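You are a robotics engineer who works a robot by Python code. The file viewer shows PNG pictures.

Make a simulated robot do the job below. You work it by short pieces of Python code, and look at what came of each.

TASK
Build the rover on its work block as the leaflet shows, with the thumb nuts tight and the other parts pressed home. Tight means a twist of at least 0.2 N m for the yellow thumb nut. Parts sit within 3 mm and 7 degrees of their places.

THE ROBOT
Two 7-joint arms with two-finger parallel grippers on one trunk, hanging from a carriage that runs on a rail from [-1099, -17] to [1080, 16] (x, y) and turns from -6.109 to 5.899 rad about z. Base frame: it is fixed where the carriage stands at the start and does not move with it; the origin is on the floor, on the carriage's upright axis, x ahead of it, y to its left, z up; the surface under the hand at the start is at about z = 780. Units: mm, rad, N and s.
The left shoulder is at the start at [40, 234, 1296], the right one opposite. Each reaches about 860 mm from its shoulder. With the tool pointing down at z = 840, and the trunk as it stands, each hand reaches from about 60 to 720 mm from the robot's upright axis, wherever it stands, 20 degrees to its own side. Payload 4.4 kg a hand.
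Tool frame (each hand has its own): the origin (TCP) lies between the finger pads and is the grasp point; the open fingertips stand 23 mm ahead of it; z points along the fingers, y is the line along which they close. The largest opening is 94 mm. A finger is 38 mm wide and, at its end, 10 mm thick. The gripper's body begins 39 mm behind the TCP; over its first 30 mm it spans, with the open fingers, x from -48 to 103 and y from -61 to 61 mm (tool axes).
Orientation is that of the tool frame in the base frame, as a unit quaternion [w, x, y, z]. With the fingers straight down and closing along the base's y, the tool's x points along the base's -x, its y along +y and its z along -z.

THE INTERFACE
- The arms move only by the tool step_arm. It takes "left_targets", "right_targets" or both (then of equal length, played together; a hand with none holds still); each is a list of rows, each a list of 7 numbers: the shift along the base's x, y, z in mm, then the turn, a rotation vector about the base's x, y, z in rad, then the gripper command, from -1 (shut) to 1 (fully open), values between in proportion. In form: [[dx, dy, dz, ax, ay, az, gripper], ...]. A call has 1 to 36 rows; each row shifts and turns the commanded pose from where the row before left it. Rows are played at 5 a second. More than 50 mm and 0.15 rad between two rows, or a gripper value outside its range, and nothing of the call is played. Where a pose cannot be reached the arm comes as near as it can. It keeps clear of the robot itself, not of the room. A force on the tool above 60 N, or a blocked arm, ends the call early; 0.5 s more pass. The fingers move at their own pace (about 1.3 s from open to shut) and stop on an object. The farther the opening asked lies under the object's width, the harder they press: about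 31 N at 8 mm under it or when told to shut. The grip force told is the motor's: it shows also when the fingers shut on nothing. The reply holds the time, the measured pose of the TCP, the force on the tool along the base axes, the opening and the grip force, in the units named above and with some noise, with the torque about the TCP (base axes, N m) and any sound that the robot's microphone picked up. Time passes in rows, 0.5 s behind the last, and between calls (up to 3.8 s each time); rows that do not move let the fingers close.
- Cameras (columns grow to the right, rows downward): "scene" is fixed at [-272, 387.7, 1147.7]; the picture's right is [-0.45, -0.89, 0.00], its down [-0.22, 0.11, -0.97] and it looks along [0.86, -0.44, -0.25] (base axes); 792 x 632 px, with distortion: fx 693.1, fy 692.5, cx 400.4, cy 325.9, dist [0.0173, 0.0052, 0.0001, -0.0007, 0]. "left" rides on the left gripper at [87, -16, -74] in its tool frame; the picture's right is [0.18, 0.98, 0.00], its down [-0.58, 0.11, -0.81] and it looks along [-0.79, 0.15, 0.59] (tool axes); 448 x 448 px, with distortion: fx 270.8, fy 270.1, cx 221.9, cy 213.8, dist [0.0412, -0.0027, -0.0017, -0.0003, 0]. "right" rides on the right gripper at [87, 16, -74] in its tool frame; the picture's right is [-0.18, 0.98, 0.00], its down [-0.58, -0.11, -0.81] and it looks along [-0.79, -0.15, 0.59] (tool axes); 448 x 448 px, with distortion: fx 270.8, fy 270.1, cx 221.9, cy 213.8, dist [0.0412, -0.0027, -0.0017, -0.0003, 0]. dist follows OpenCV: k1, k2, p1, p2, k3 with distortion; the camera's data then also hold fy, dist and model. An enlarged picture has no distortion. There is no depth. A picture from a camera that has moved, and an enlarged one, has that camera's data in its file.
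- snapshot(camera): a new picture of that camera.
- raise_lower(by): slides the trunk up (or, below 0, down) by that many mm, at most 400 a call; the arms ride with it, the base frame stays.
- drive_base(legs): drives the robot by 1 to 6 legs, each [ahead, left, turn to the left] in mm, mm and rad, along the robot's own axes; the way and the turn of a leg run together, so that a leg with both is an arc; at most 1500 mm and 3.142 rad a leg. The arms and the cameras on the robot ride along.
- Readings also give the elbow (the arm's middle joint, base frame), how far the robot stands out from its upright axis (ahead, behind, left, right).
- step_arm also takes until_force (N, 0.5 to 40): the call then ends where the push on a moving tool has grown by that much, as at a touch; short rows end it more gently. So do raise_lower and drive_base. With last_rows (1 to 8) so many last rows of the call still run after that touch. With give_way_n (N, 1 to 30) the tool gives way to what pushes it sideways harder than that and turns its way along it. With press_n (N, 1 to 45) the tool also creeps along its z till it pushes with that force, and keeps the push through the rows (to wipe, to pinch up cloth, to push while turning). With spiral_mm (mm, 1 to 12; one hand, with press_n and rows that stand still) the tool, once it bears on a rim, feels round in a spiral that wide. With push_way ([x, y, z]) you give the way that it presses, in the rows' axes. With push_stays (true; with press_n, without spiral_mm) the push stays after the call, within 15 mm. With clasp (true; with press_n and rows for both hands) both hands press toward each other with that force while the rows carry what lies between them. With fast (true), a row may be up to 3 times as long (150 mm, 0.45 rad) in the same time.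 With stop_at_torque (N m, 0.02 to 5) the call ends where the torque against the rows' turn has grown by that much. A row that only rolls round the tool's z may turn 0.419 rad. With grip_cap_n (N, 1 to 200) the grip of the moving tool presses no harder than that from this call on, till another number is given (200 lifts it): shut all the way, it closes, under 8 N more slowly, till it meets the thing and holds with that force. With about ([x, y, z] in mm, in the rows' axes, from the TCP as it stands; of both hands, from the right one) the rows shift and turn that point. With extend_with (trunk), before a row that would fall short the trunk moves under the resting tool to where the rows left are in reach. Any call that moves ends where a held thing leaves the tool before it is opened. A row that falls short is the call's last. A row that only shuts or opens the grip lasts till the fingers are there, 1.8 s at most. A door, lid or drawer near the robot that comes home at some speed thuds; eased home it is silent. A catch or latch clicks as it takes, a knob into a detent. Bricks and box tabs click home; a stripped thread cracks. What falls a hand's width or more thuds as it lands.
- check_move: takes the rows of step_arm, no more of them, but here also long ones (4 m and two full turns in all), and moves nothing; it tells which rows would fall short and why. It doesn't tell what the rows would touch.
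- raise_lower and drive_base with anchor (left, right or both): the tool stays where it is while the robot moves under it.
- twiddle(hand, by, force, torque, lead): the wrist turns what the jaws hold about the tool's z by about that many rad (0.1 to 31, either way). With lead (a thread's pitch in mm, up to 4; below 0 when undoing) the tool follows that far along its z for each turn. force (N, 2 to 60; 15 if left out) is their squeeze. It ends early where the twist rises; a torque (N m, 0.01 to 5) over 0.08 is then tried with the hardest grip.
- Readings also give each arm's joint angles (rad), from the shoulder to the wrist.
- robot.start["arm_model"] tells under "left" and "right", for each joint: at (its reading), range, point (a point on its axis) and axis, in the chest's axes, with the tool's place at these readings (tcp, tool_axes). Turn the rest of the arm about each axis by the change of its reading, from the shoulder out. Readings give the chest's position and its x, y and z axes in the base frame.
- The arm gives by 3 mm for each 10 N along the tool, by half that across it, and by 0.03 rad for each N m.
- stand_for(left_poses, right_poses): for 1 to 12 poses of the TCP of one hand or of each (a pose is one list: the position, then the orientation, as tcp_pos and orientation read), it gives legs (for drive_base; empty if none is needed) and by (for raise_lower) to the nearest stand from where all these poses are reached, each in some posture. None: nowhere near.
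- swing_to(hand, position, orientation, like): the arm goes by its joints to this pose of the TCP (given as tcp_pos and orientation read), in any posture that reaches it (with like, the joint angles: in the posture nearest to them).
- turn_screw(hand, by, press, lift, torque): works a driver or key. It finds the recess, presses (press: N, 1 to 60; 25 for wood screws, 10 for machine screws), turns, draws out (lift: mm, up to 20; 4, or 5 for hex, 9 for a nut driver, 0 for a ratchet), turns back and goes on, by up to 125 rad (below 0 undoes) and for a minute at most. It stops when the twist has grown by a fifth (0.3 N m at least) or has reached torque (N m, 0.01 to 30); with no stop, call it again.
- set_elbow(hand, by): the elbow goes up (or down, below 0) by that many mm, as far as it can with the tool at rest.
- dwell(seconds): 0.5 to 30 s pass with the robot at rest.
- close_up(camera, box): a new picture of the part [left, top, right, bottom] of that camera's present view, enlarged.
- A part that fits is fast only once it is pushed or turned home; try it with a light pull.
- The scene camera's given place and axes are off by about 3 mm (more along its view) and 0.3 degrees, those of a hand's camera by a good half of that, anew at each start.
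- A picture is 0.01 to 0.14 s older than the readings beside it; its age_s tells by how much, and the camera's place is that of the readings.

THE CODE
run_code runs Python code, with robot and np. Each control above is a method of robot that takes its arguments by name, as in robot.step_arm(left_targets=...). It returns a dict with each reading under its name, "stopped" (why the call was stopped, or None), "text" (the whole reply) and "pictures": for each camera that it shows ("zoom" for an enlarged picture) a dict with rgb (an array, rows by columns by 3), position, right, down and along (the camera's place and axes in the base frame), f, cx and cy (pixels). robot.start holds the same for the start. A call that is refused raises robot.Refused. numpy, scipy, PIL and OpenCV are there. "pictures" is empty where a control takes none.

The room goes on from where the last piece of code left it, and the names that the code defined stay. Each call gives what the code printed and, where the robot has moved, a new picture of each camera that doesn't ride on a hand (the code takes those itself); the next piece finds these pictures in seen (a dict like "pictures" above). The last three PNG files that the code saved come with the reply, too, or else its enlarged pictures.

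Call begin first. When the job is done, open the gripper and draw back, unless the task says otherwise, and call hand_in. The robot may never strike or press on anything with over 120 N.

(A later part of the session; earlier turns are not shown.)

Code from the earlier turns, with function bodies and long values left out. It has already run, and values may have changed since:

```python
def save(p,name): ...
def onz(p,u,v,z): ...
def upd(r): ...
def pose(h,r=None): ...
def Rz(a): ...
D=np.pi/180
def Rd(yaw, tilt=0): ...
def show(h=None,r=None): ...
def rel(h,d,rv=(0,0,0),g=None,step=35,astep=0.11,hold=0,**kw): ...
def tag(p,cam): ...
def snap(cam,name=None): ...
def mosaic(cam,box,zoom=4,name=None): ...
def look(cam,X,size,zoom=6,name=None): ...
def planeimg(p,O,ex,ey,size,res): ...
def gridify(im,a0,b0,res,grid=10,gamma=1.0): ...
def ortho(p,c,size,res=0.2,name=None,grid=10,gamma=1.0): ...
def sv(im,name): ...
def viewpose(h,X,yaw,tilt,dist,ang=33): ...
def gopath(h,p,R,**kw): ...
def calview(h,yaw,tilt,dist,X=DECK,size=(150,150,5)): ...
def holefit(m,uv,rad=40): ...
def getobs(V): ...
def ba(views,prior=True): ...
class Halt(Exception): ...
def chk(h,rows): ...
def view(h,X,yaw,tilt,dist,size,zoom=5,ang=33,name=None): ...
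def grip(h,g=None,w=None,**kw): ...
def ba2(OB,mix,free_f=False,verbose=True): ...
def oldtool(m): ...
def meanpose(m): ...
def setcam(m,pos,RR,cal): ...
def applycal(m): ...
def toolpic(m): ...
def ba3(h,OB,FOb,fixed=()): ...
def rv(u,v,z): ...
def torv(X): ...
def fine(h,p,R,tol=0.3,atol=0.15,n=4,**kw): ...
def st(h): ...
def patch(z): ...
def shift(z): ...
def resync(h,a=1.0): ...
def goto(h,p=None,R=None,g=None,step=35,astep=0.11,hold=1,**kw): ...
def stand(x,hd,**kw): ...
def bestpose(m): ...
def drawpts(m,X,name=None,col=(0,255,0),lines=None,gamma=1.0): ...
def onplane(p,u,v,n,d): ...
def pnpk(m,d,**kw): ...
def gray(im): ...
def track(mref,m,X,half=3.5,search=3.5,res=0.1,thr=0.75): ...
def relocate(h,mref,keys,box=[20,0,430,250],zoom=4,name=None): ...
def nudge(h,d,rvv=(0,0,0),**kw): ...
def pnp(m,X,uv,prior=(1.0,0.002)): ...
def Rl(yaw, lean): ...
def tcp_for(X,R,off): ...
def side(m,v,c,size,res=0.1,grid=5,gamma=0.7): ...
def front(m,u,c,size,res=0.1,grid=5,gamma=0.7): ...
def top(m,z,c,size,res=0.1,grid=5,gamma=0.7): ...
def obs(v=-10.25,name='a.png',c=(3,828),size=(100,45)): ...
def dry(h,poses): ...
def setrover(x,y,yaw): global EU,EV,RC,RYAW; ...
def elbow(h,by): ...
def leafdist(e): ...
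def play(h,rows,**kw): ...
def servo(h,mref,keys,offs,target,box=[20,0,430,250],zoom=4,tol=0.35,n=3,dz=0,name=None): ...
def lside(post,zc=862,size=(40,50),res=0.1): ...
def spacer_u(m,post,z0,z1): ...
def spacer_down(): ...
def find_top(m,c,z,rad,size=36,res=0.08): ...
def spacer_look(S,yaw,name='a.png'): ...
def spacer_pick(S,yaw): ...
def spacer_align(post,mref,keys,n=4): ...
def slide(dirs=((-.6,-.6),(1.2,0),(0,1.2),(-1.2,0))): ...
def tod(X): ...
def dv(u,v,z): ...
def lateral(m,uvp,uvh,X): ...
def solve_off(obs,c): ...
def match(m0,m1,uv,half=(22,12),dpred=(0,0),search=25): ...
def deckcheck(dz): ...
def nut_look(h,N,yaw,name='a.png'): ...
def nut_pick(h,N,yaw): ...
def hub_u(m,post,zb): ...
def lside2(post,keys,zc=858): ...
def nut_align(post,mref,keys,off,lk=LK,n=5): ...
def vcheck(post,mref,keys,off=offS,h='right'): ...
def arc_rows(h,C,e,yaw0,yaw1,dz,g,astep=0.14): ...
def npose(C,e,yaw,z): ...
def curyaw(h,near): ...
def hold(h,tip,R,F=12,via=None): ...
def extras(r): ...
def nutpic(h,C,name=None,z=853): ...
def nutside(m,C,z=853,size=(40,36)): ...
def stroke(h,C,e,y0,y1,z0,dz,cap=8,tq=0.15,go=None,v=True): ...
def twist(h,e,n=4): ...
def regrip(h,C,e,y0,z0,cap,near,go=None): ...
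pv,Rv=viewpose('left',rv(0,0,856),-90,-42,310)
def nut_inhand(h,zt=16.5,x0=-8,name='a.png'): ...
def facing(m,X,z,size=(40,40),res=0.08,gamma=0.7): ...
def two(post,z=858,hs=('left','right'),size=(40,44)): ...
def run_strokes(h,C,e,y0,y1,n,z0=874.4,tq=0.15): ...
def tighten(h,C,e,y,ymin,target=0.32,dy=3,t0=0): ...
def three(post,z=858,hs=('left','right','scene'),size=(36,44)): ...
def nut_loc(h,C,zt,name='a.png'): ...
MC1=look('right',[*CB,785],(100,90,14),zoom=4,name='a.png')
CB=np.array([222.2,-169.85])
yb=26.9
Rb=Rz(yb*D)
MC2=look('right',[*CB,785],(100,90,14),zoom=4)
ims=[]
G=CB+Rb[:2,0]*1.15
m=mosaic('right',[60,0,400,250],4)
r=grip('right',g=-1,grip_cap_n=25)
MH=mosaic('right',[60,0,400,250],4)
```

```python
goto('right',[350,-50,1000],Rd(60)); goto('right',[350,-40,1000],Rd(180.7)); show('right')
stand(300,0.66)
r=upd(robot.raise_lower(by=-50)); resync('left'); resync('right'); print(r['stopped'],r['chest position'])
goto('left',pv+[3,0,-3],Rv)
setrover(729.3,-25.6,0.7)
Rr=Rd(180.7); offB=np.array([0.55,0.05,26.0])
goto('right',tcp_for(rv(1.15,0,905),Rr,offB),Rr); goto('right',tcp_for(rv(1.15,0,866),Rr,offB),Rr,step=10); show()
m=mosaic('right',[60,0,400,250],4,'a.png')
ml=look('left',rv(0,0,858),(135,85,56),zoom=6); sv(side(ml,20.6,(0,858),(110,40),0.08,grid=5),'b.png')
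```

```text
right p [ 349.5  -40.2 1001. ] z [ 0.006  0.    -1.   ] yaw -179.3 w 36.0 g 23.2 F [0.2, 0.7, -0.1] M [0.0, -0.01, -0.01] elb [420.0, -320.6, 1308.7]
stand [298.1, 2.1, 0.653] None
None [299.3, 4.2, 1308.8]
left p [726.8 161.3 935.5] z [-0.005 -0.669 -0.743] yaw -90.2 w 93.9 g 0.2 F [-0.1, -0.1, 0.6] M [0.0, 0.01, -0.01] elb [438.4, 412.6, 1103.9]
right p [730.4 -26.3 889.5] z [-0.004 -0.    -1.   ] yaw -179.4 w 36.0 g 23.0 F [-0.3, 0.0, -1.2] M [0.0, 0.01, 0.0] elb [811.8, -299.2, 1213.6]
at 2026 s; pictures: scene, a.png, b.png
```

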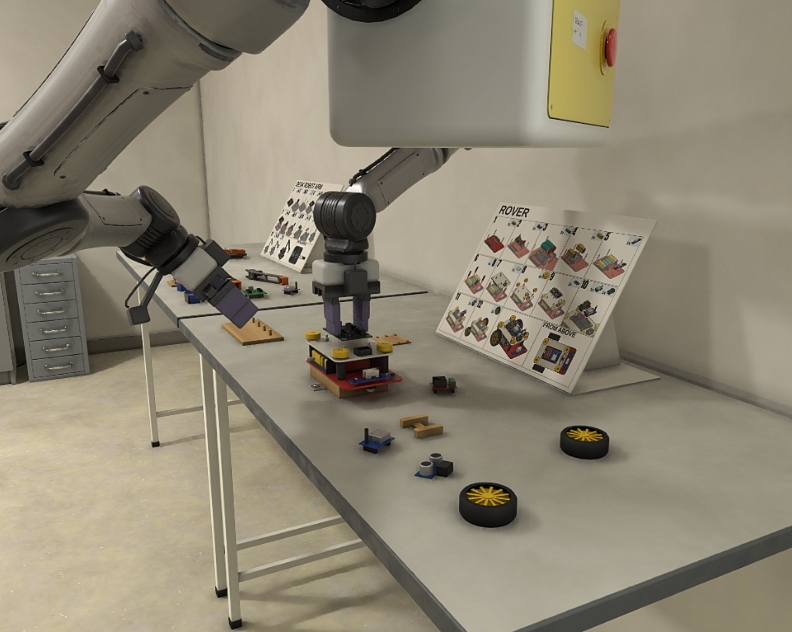

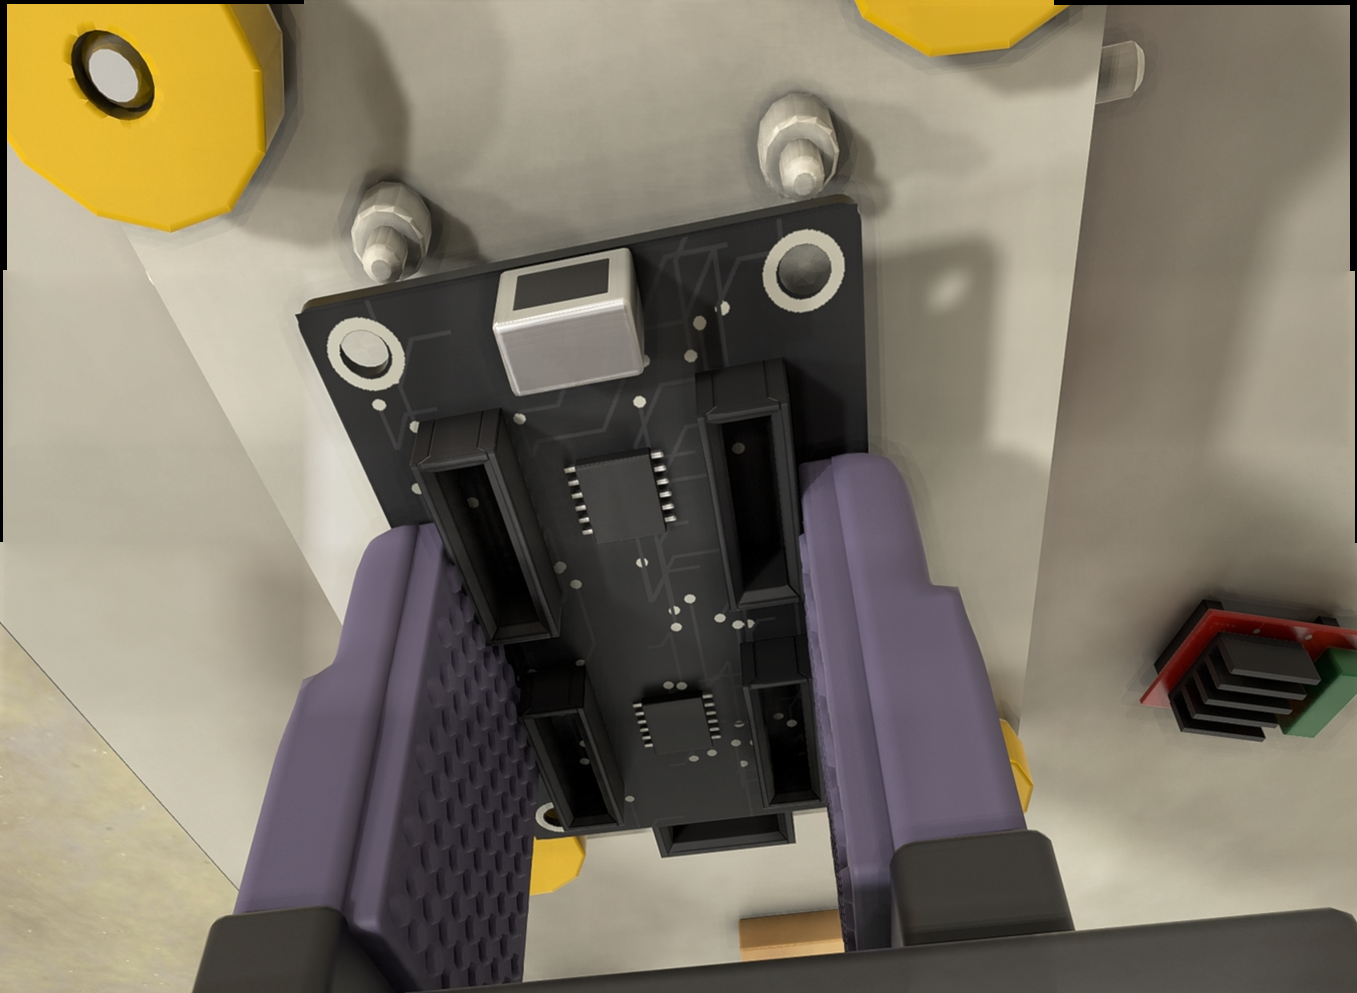

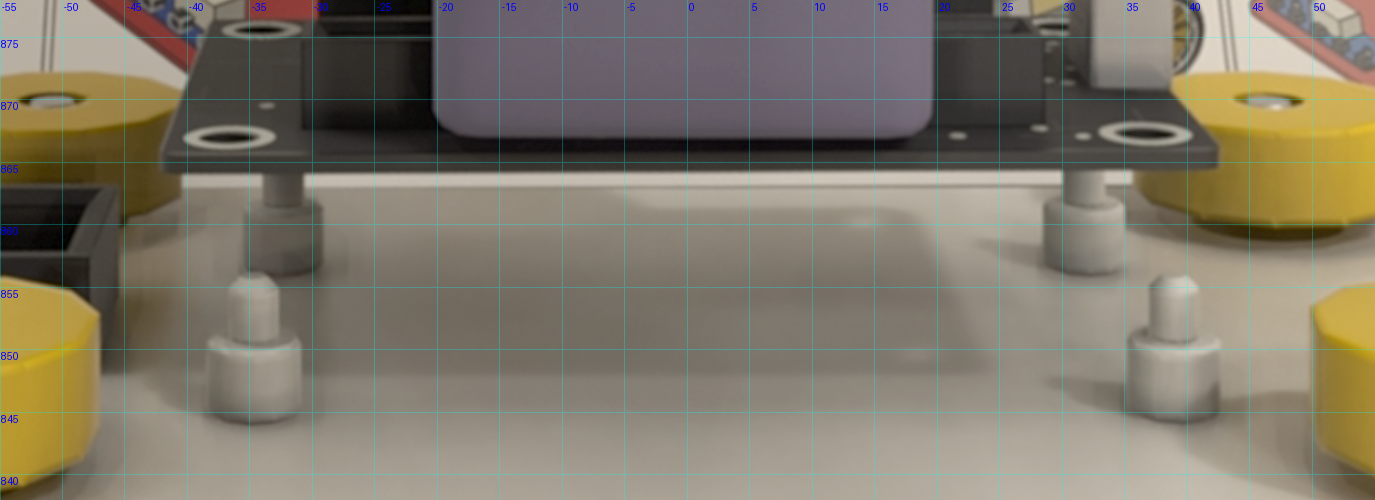

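```python
tp=toolpic(m)
def ont(tp,u,v,z): return onz(tp,u,v,z)
for z in (35.4,34.6):
    H=np.array([ont(tp,365.5,353.5,24.0),ont(tp,803.5,270.5,24.0)]); P=np.array([ont(tp,383,269,z),ont(tp,804,183,z)])
    print(H.round(2),P.round(2),np.linalg.norm(H[0]-H[1]),np.linalg.norm(P[0]-P[1]))
    print('shift (tool xy)',(P.mean(0)-H.mean(0))[:2].round(2),'angle',np.degrees((P[1,0]-P[0,0])/41-(H[1,0]-H[0,0])/41))
```

```text
[[ 37.08 -20.4   24.  ]
 [ 37.02  20.65  24.  ]] [[ 39.27 -19.53  35.4 ]
 [ 39.31  21.81  35.4 ]] 41.04709991630522 41.341655848802596
shift (tool xy) [2.24 1.01] angle 0.14035091332452626
[[ 37.08 -20.4   24.  ]
 [ 37.02  20.65  24.  ]] [[ 39.61 -19.27  34.6 ]
 [ 39.65  21.77  34.6 ]] 41.04709991630522 41.040178789448184
shift (tool xy) [2.58 1.12] angle 0.13995499125117236
at 2026 s; pictures: none, as the robot has not moved
```

```python
nudge('right',[2.3,-1.1,-7]); show('right')
m=mosaic('right',[120,20,300,120],4,'a.png')
ml=look('left',rv(0,0,858),(110,60,40),zoom=6); sv(side(ml,20.6,(0,856),(110,30),0.08,grid=5),'b.png')
ms=look('scene',rv(0,0,856),(100,60,30),zoom=6,name='c.png')
```

```text
right p [731.2 -25.7 883.5] z [-0.004 -0.    -1.   ] yaw -179.4 w 36.0 g 23.1 F [0.7, -0.6, 0.0] M [0.03, -0.03, -0.01] elb [807.6, -299.8, 1214.8]
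at 2027 s; pictures: scene, a.png, b.png, c.png
```

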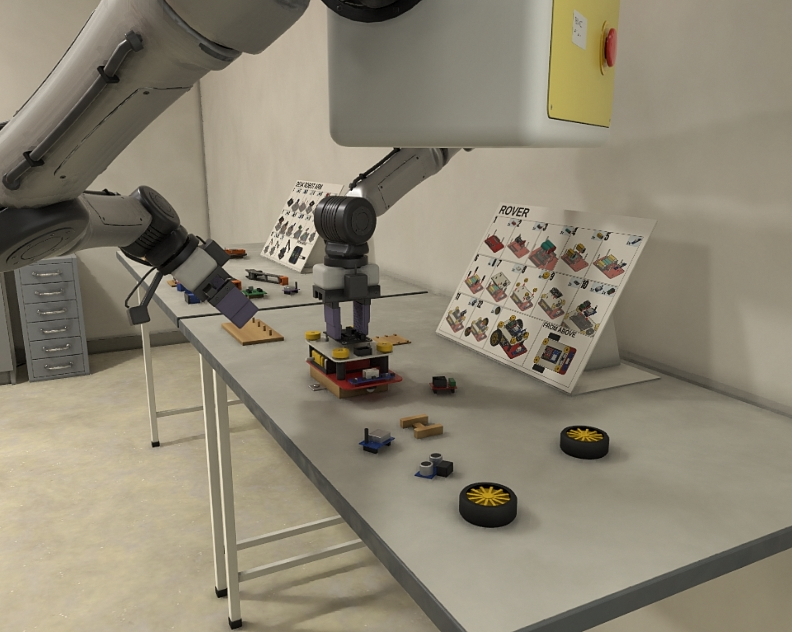

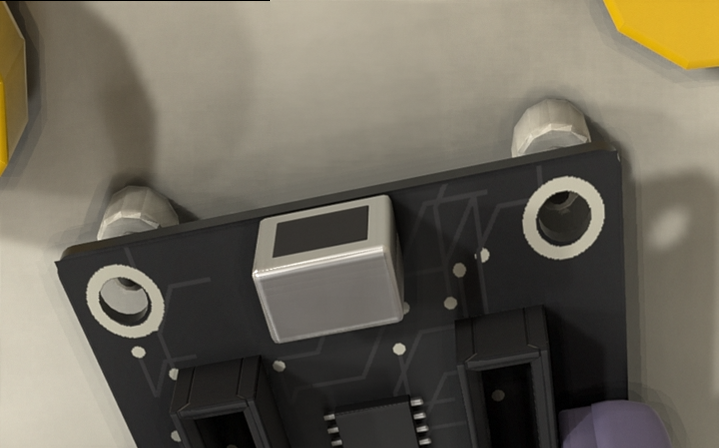

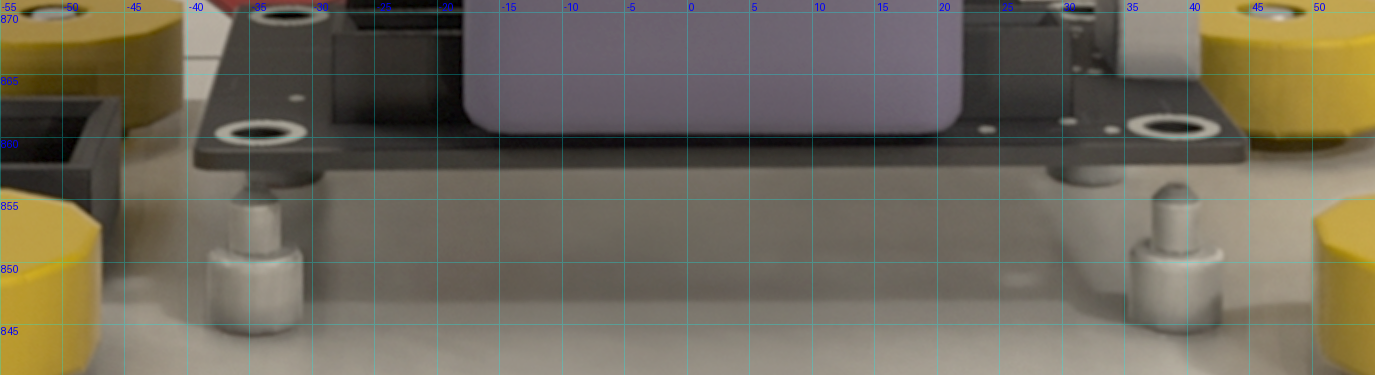

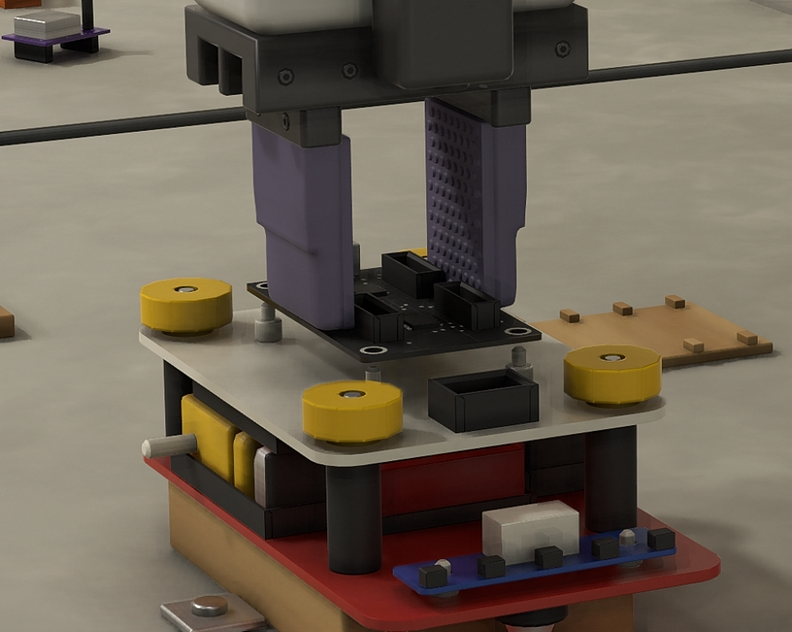

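```python
r=rel('right',[0,0,-10],step=0.8,until_force=3); show('right')
m=mosaic('right',[120,20,300,120],4,'a.png')
ml=look('left',rv(0,0,858),(110,60,40),zoom=6); sv(side(ml,20.6,(0,852),(110,30),0.08,grid=5),'b.png')
```

```text
>> ['heard: snap']
STOPPED: stopped in row 12 (right hand): the force on the tool changed by as much as was asked; the commanded pose now lies on the row's line, as far along as 
right p [731.6 -25.7 873.9] z [-0.006 -0.002 -1.   ] yaw -179.4 w 36.0 g 23.5 F [-0.4, -0.9, 0.6] M [-0.07, 0.11, 0.01] elb [805.8, -297.4, 1208.0]
STOPPED: stopped in row 12 (right hand): the force on the tool changed by as much as was asked; the commanded pose now lies on the row's line, as far along as the tool got
at 2030 s; pictures: scene, a.png, b.png
```

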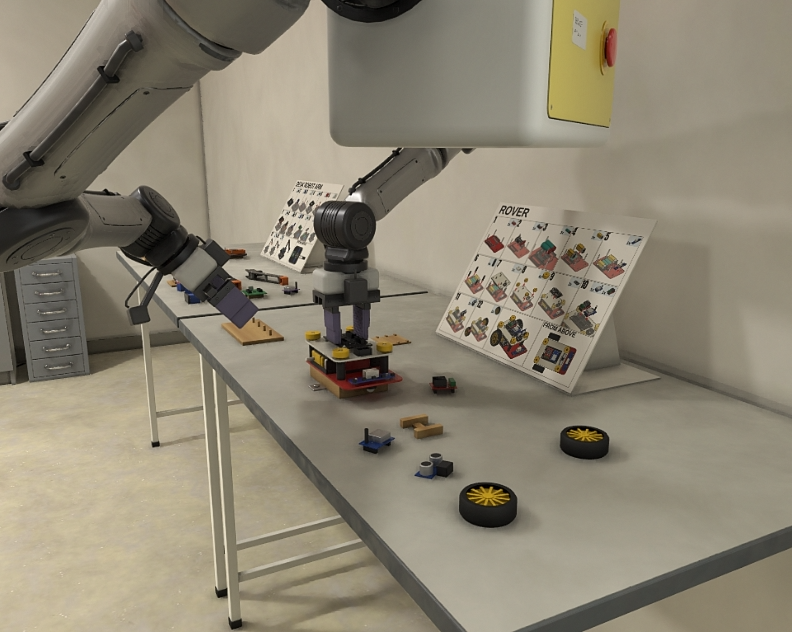

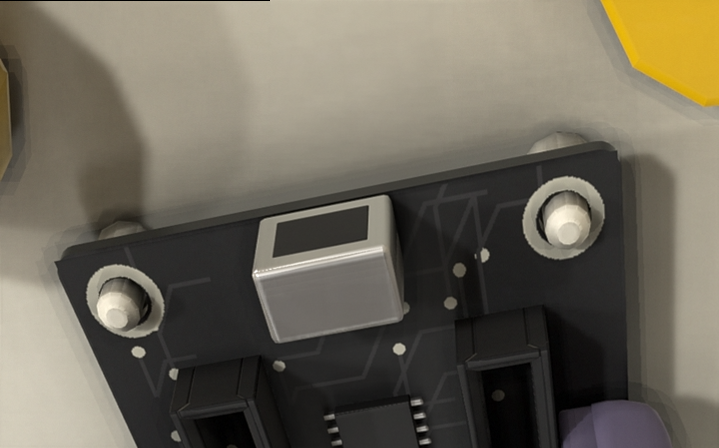

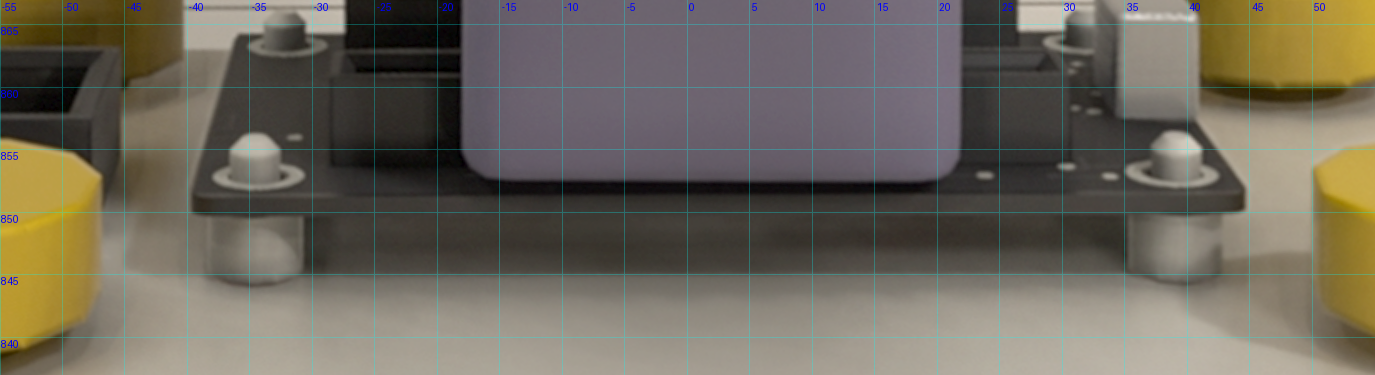

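```python
r=rel('right',[0,0,-6],step=0.5,until_force=14); show('right')
rel('right',[0,0,0.5]); grip('right',w=44); rel('right',[0,0,30],step=10)
goto('right',[735,-30,930],Rd(180.7)); 
MB=mosaic('right',[60,0,400,250],4); ortho(MB,rv(0,0,859.3),(150,110),0.12,'a.png',grid=10,gamma=0.6)
ml=look('left',rv(0,0,858),(110,60,40),zoom=6); sv(side(ml,20.6,(0,854),(110,34),0.08,grid=5),'b.png')
ms=look('scene',[620,-140,790],(70,70,30),zoom=6,name='c.png'); show()
```

```text
STOPPED: stopped in row 12 (right hand): the force on the tool changed by as much as was asked; the commanded pose now lies on the row's line, as far along as 
right p [731.1 -25.5 873.9] z [ 0.004  0.    -1.   ] yaw -179.3 w 36.0 g 22.8 F [2.3, -0.1, 0.2] M [-0.07, 0.18, 0.06] elb [805.1, -295.0, 1207.7]
STOPPED: stopped in row 12 (right hand): the force on the tool changed by as much as was asked; the commanded pose now lies on the row's line, as far along as the tool got
right width 43.8 grip 0.0 F [-0.3, 0.2, 0.5]
left p [727.1 161.  935.6] z [-0.004 -0.67  -0.742] yaw -90.2 w 93.9 g 0.1 F [0.1, 0.4, -0.3] M [-0.02, -0.01, 0.0] elb [438.4, 412.6, 1103.9]
right p [736.7 -28.9 931.4] z [ 0.004  0.    -1.   ] yaw -179.3 w 43.8 g 0.1 F [0.4, -0.8, -0.1] M [-0.01, 0.0, 0.02] elb [803.6, -316.8, 1234.6]
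at 2036 s; pictures: scene, a.png, b.png, c.png
```

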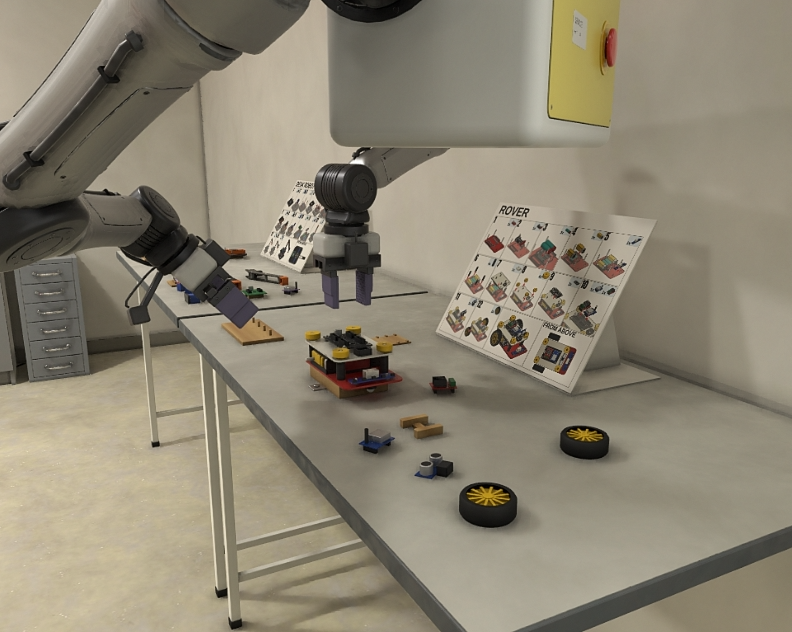

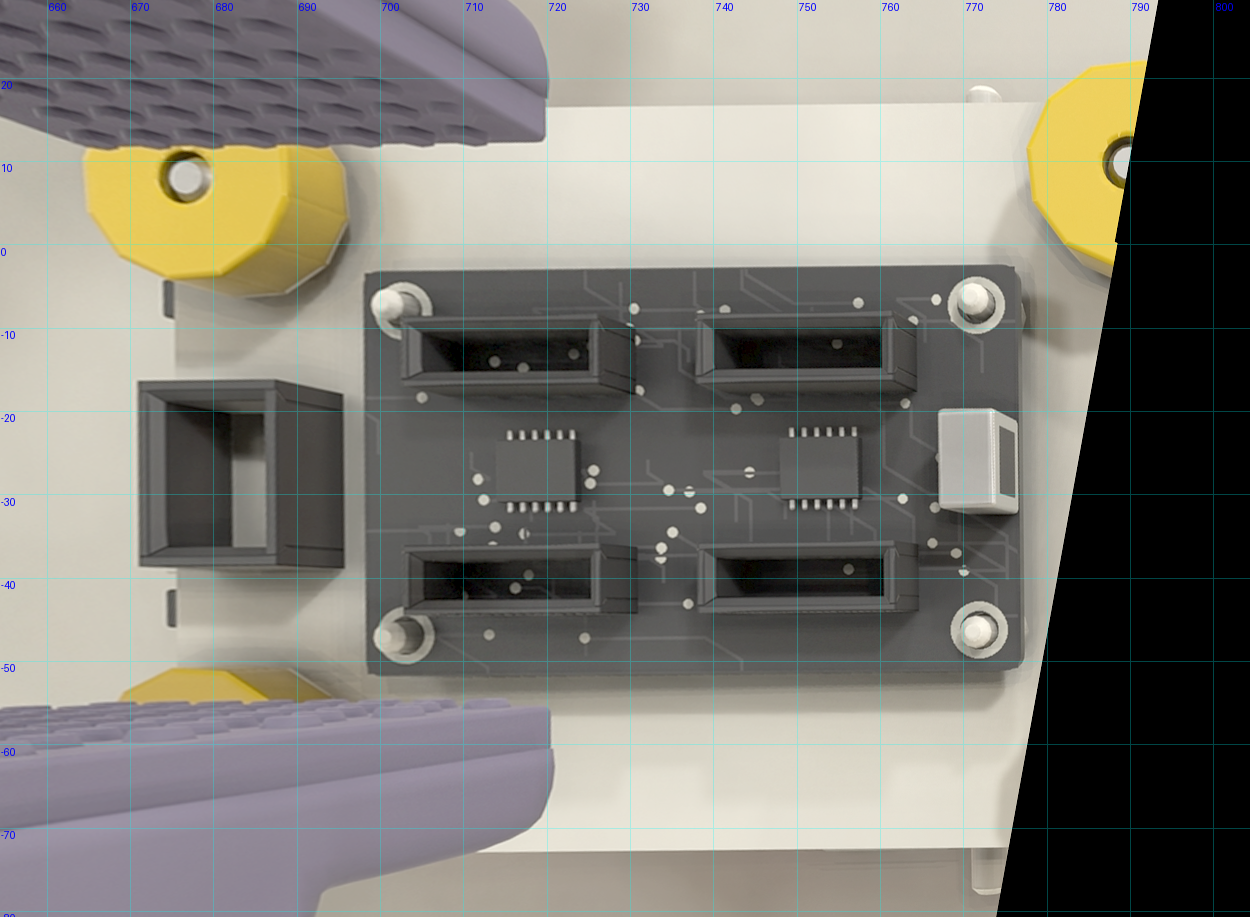

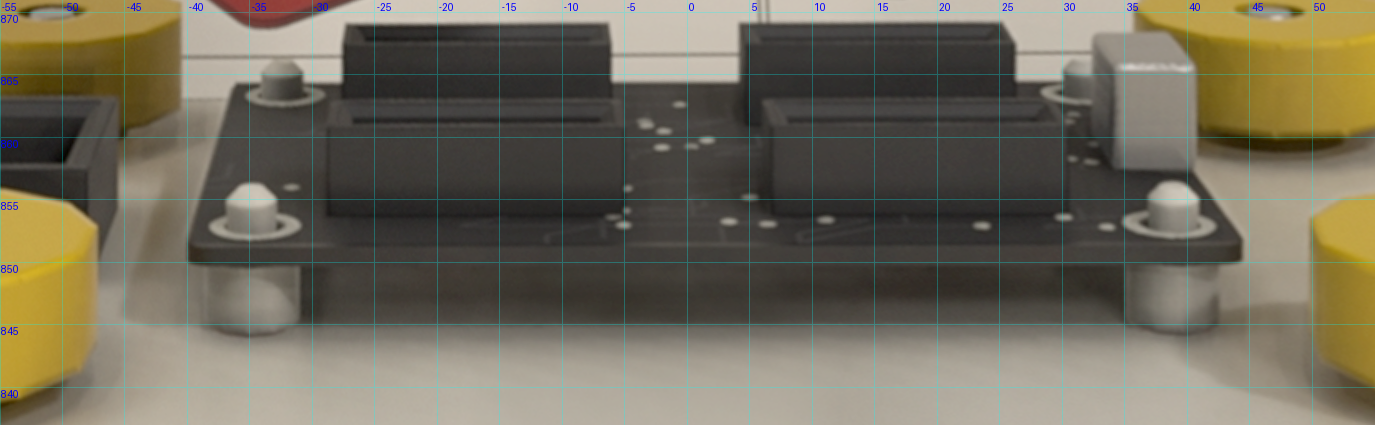

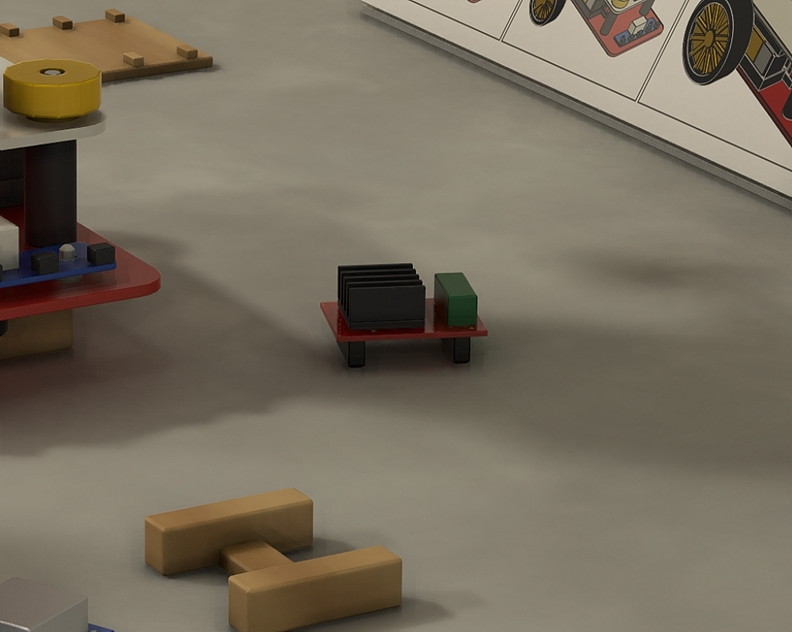

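```python
setrover(731.5,-26.4,0.7)
goto('right',[720,-50,945],Rd(90)); goto('right',[715,-60,945],Rd(-15))
stand(215,0.72); 
DV=np.array([625,-143.])
grip('right',w=70)
dry('right',[([*DV,900],Rd(-15)),([*DV,812],Rd(-15))])
goto('right',[*DV,900],Rd(-15)); upd(robot.dwell(seconds=0.5)); show()
MD1=look('right',[*DV,790],(70,70,24),zoom=5,name='a.png'); ortho(MD1,[*DV,789],(70,70),0.08,'b.png',grid=5,gamma=0.6)
```

```text
stand [216.2, 1.1, 0.714] None
right width 69.7 grip 0.1 F [0.2, 0.0, 0.8]
2 every row is in reach
left p [634.  187.6 936.4] z [ 0.046 -0.668 -0.743] yaw -86.0 w 93.9 g 0.0 F [0.4, 0.4, 0.8] M [0.0, -0.02, -0.01] elb [326.6, 419.9, 1104.9]
right p [ 625.3 -142.2  900.9] z [-0.002  0.    -1.   ] yaw -14.9 w 69.7 g 0.1 F [0.3, -0.2, -0.5] M [-0.03, 0.01, 0.0] elb [674.2, -401.8, 1258.4]
at 2048 s; pictures: scene, a.png, b.png
```

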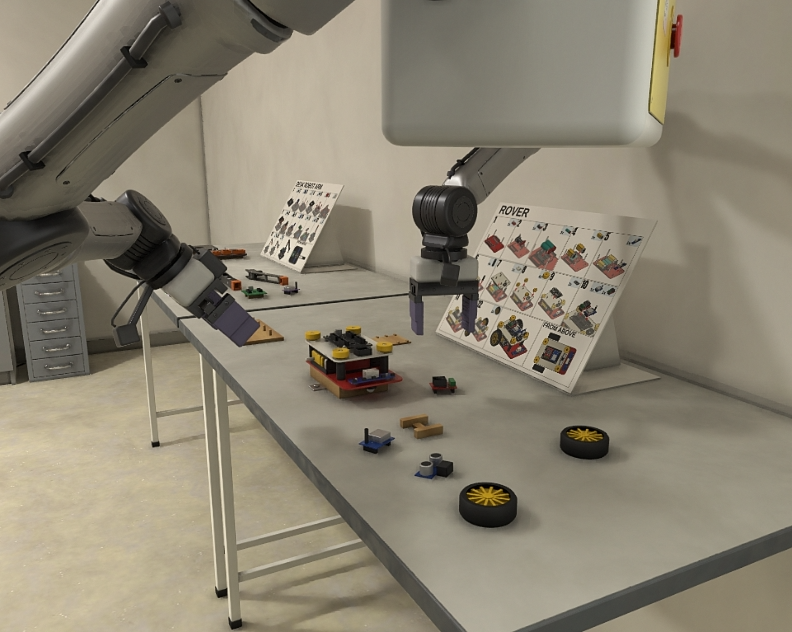

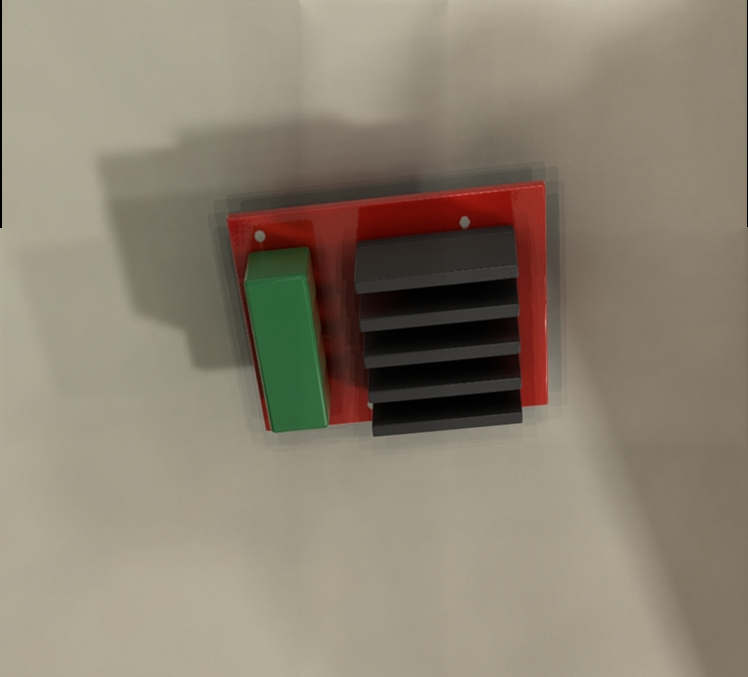

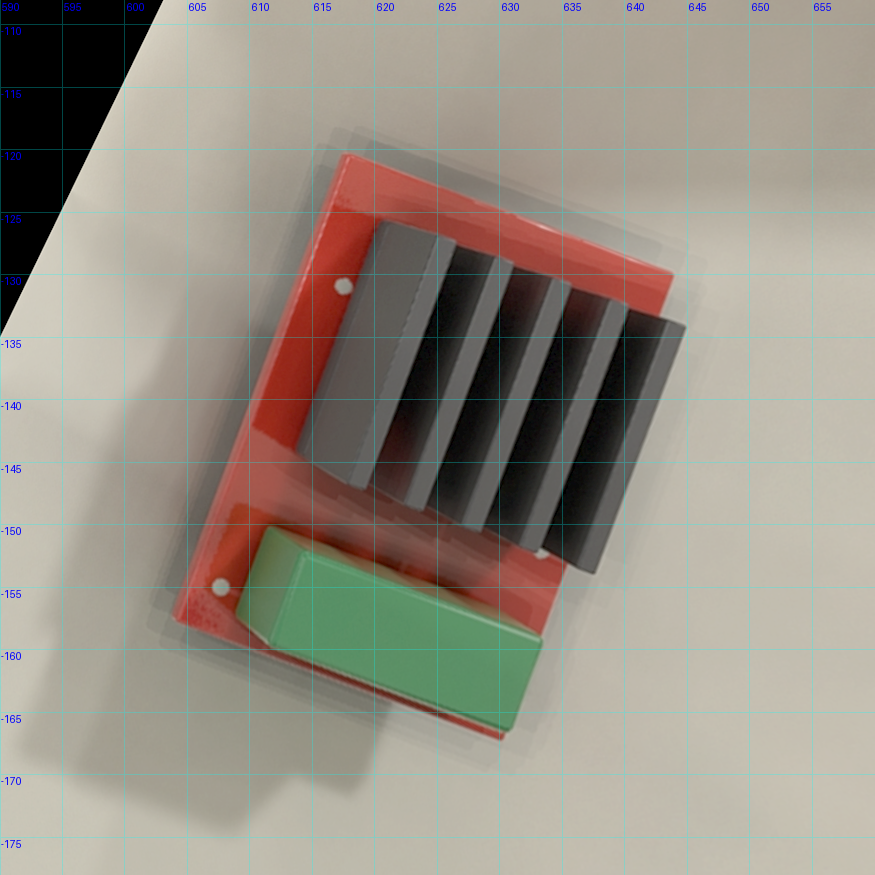

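```python
G=np.array([623.8,-144.8]); yd=-20.1
grip('right',w=43); goto('right',[*G,850],Rd(yd)); goto('right',[*G,832],Rd(yd),step=8); show('right')
m=mosaic('right',[120,30,330,220],4); sv(gridify(planeimg(toolpic(m),[0,0,pose('right')[0][2]-789],[-1,0,0],[0,1,0],(60,60),0.1),0,0,0.1,5,0.6),'a.png')
r=goto('right',[*G,812.6],Rd(yd),step=2,until_force=2.5); show('right')
r=grip('right',g=-1,grip_cap_n=25); assert 32<r['right_width']<36
rel('right',[0,0,25],step=6); goto('right',[G[0]-5,G[1],930],Rd(yd)); show('right')
MH=mosaic('right',[120,30,330,220],4); 
sv(gridify(planeimg(toolpic(MH),[0,0,23.7],[-1,0,0],[0,1,0],(60,60),0.08),0,0,0.08,5,0.5),'b.png')
look('scene',pose('right')[0]+[0,0,-22],(60,60,40),zoom=6,name='c.png');
```

```text
right width 42.7 grip 0.1 F [0.1, 0.2, -0.4]
right p [ 624.1 -144.4  831. ] z [-0.004  0.003 -1.   ] yaw -19.8 w 42.7 g 0.0 F [0.3, 0.2, -0.6] M [0.01, 0.01, -0.05] elb [677.1, -380.1, 1216.3]
right p [ 623.1 -145.2  812.5] z [-0.004  0.001 -1.   ] yaw -20.4 w 42.7 g 0.0 F [-0.2, -0.7, 0.6] M [0.06, 0.01, -0.01] elb [681.2, -372.0, 1202.8]
right width 32.8 grip 24.3 F [0.5, -0.7, 2.4]
right p [ 617.4 -144.4  930.8] z [-0.002  0.002 -1.   ] yaw -19.7 w 32.8 g 24.9 F [-0.2, 0.3, -0.8] M [-0.03, 0.02, 0.04] elb [665.4, -410.7, 1277.1]
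at 2059 s; pictures: scene, a.png, b.png, c.png
```

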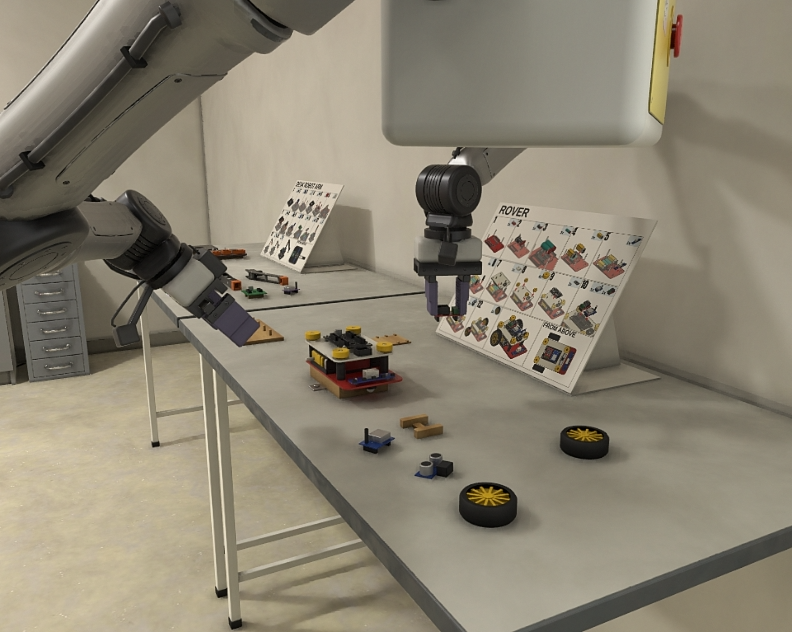

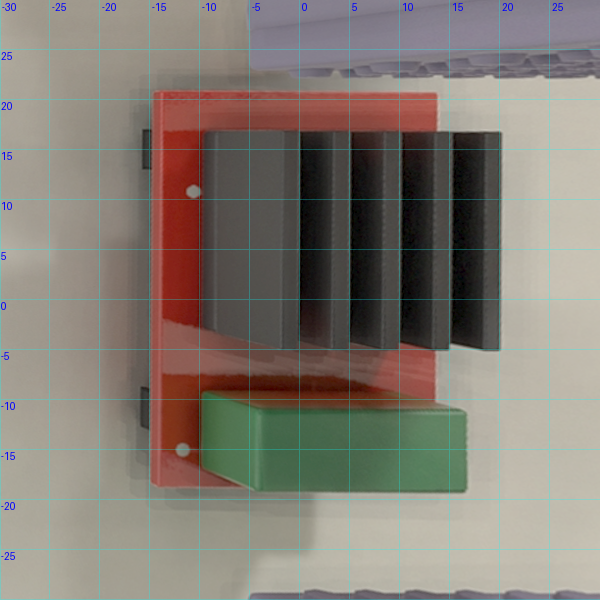

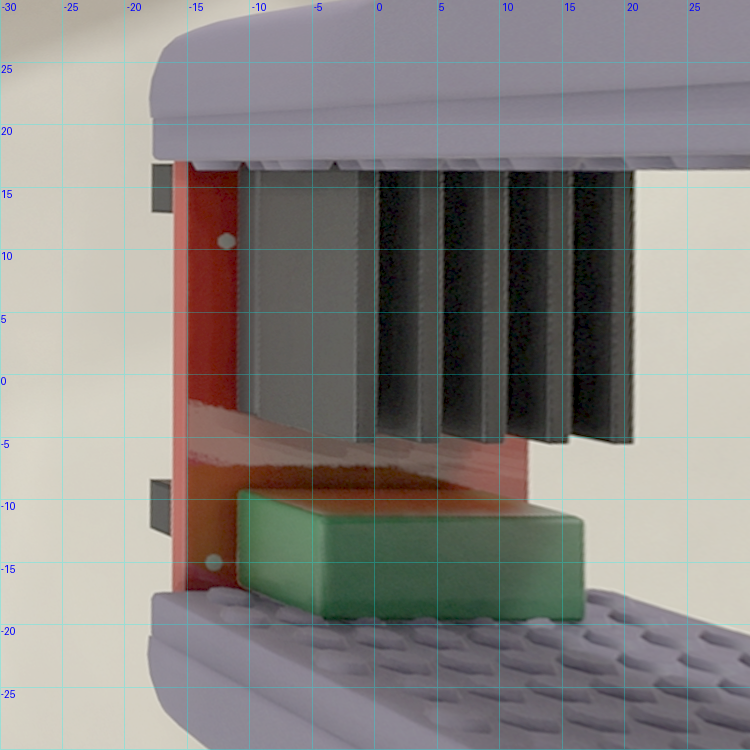

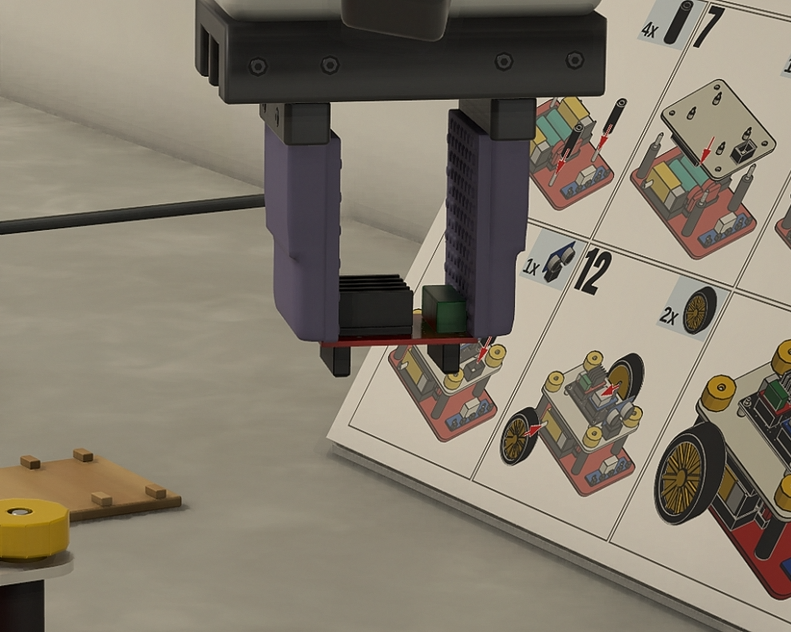

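```python
goto('right',[650,-60,950],Rd(60)); goto('right',[660,-40,950],Rd(180.7))
stand(300,0.66); goto('left',pv+[6,0,-3],Rv)
Rr=Rd(180.7); offD=np.array([1.4,0.95,32.5])
goto('right',tcp_for(rv(18.3,0,900),Rr,offD),Rr); goto('right',tcp_for(rv(18.3,0,865),Rr,offD),Rr,step=10); show()
def modviews(u0,z=862):
    m=mosaic('right',[120,30,330,220],4)
    a=front(m,u0+10,(0,z),(56,34),0.08,grid=2,gamma=0.5)
    ml=look('left',rv(u0,0,z),(60,50,36),zoom=6); b=side(ml,16,(u0,z),(44,34),0.08,grid=2,gamma=0.5)
    sv(np.hstack([a,b]),'a.png')
    ms=look('scene',rv(u0,0,z),(40,50,30),zoom=6); sv(front(ms,u0-10,(0,z),(60,34),0.08,grid=2,gamma=0.5),'b.png'); return m,ml,ms
m,ml,ms=modviews(18.3); save(m,'c.png')
```

```text
stand [299.2, 1.2, 0.665] None
left p [731.4 161.4 935.1] z [-0.002 -0.67  -0.742] yaw -89.9 w 93.9 g 0.1 F [-0.1, -0.2, -0.1] M [0.02, 0.02, 0.02] elb [437.6, 404.0, 1108.0]
right p [747.6 -25.7 897.3] z [-0.002 -0.002 -1.   ] yaw -179.4 w 33.1 g 23.9 F [-0.2, 0.3, -0.1] M [-0.02, -0.05, -0.02] elb [801.7, -315.9, 1200.9]
at 2071 s; pictures: scene, a.png, b.png, c.png
```

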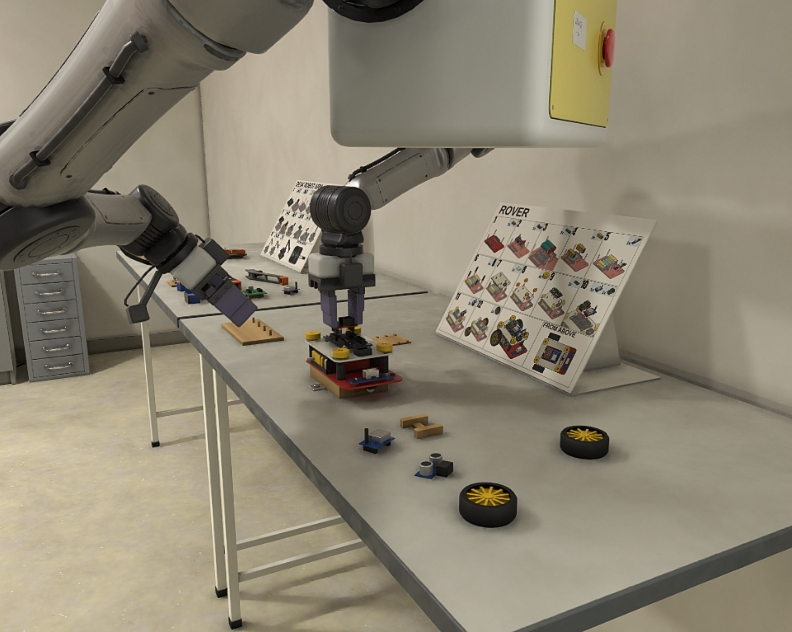

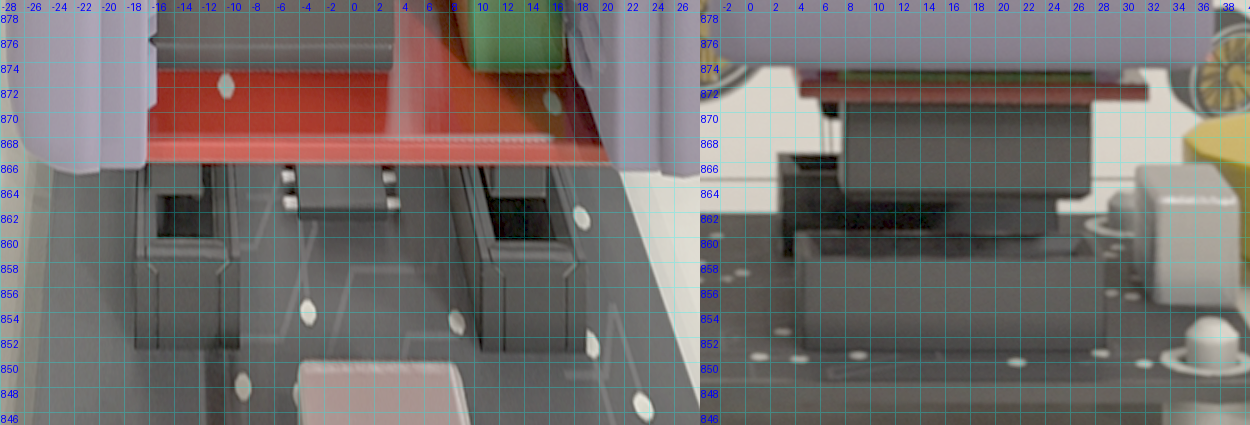

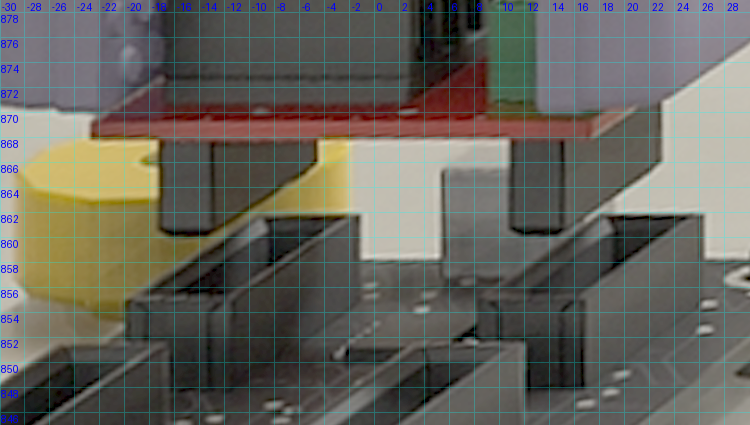

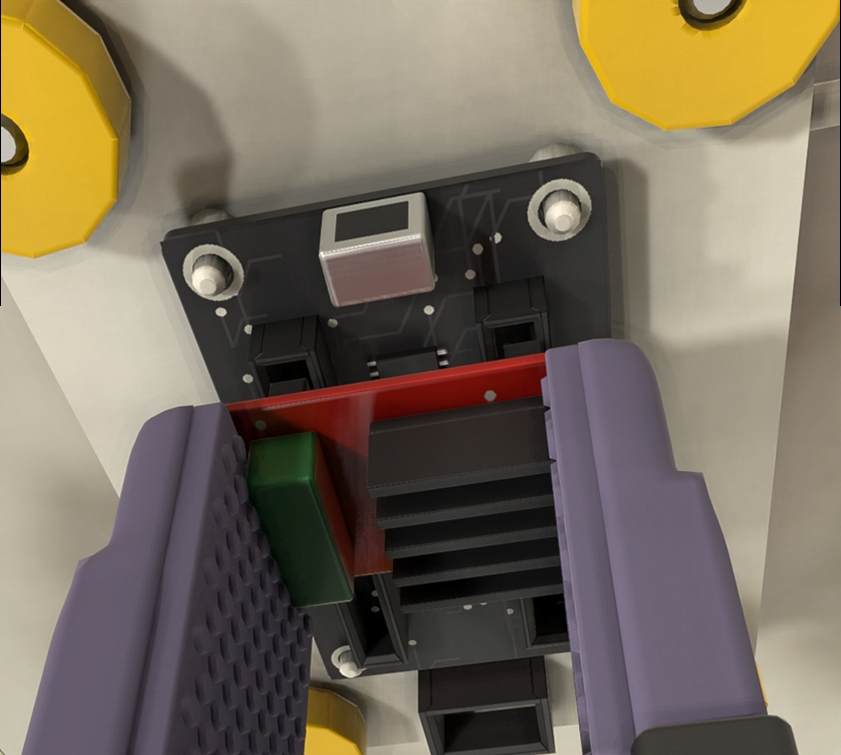

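```python
nudge('right',[-0.9,0.65,-2.7]); show('right'); m,ml,ms=modviews(18.3)
```

```text
right p [747.1 -26.2 896.6] z [-0.002 -0.002 -1.   ] yaw -179.4 w 33.1 g 23.9 F [-0.2, 0.0, -0.6] M [-0.02, 0.04, 0.0] elb [795.1, -315.9, 1202.9]
at 2072 s; pictures: scene, a.png, b.png
```

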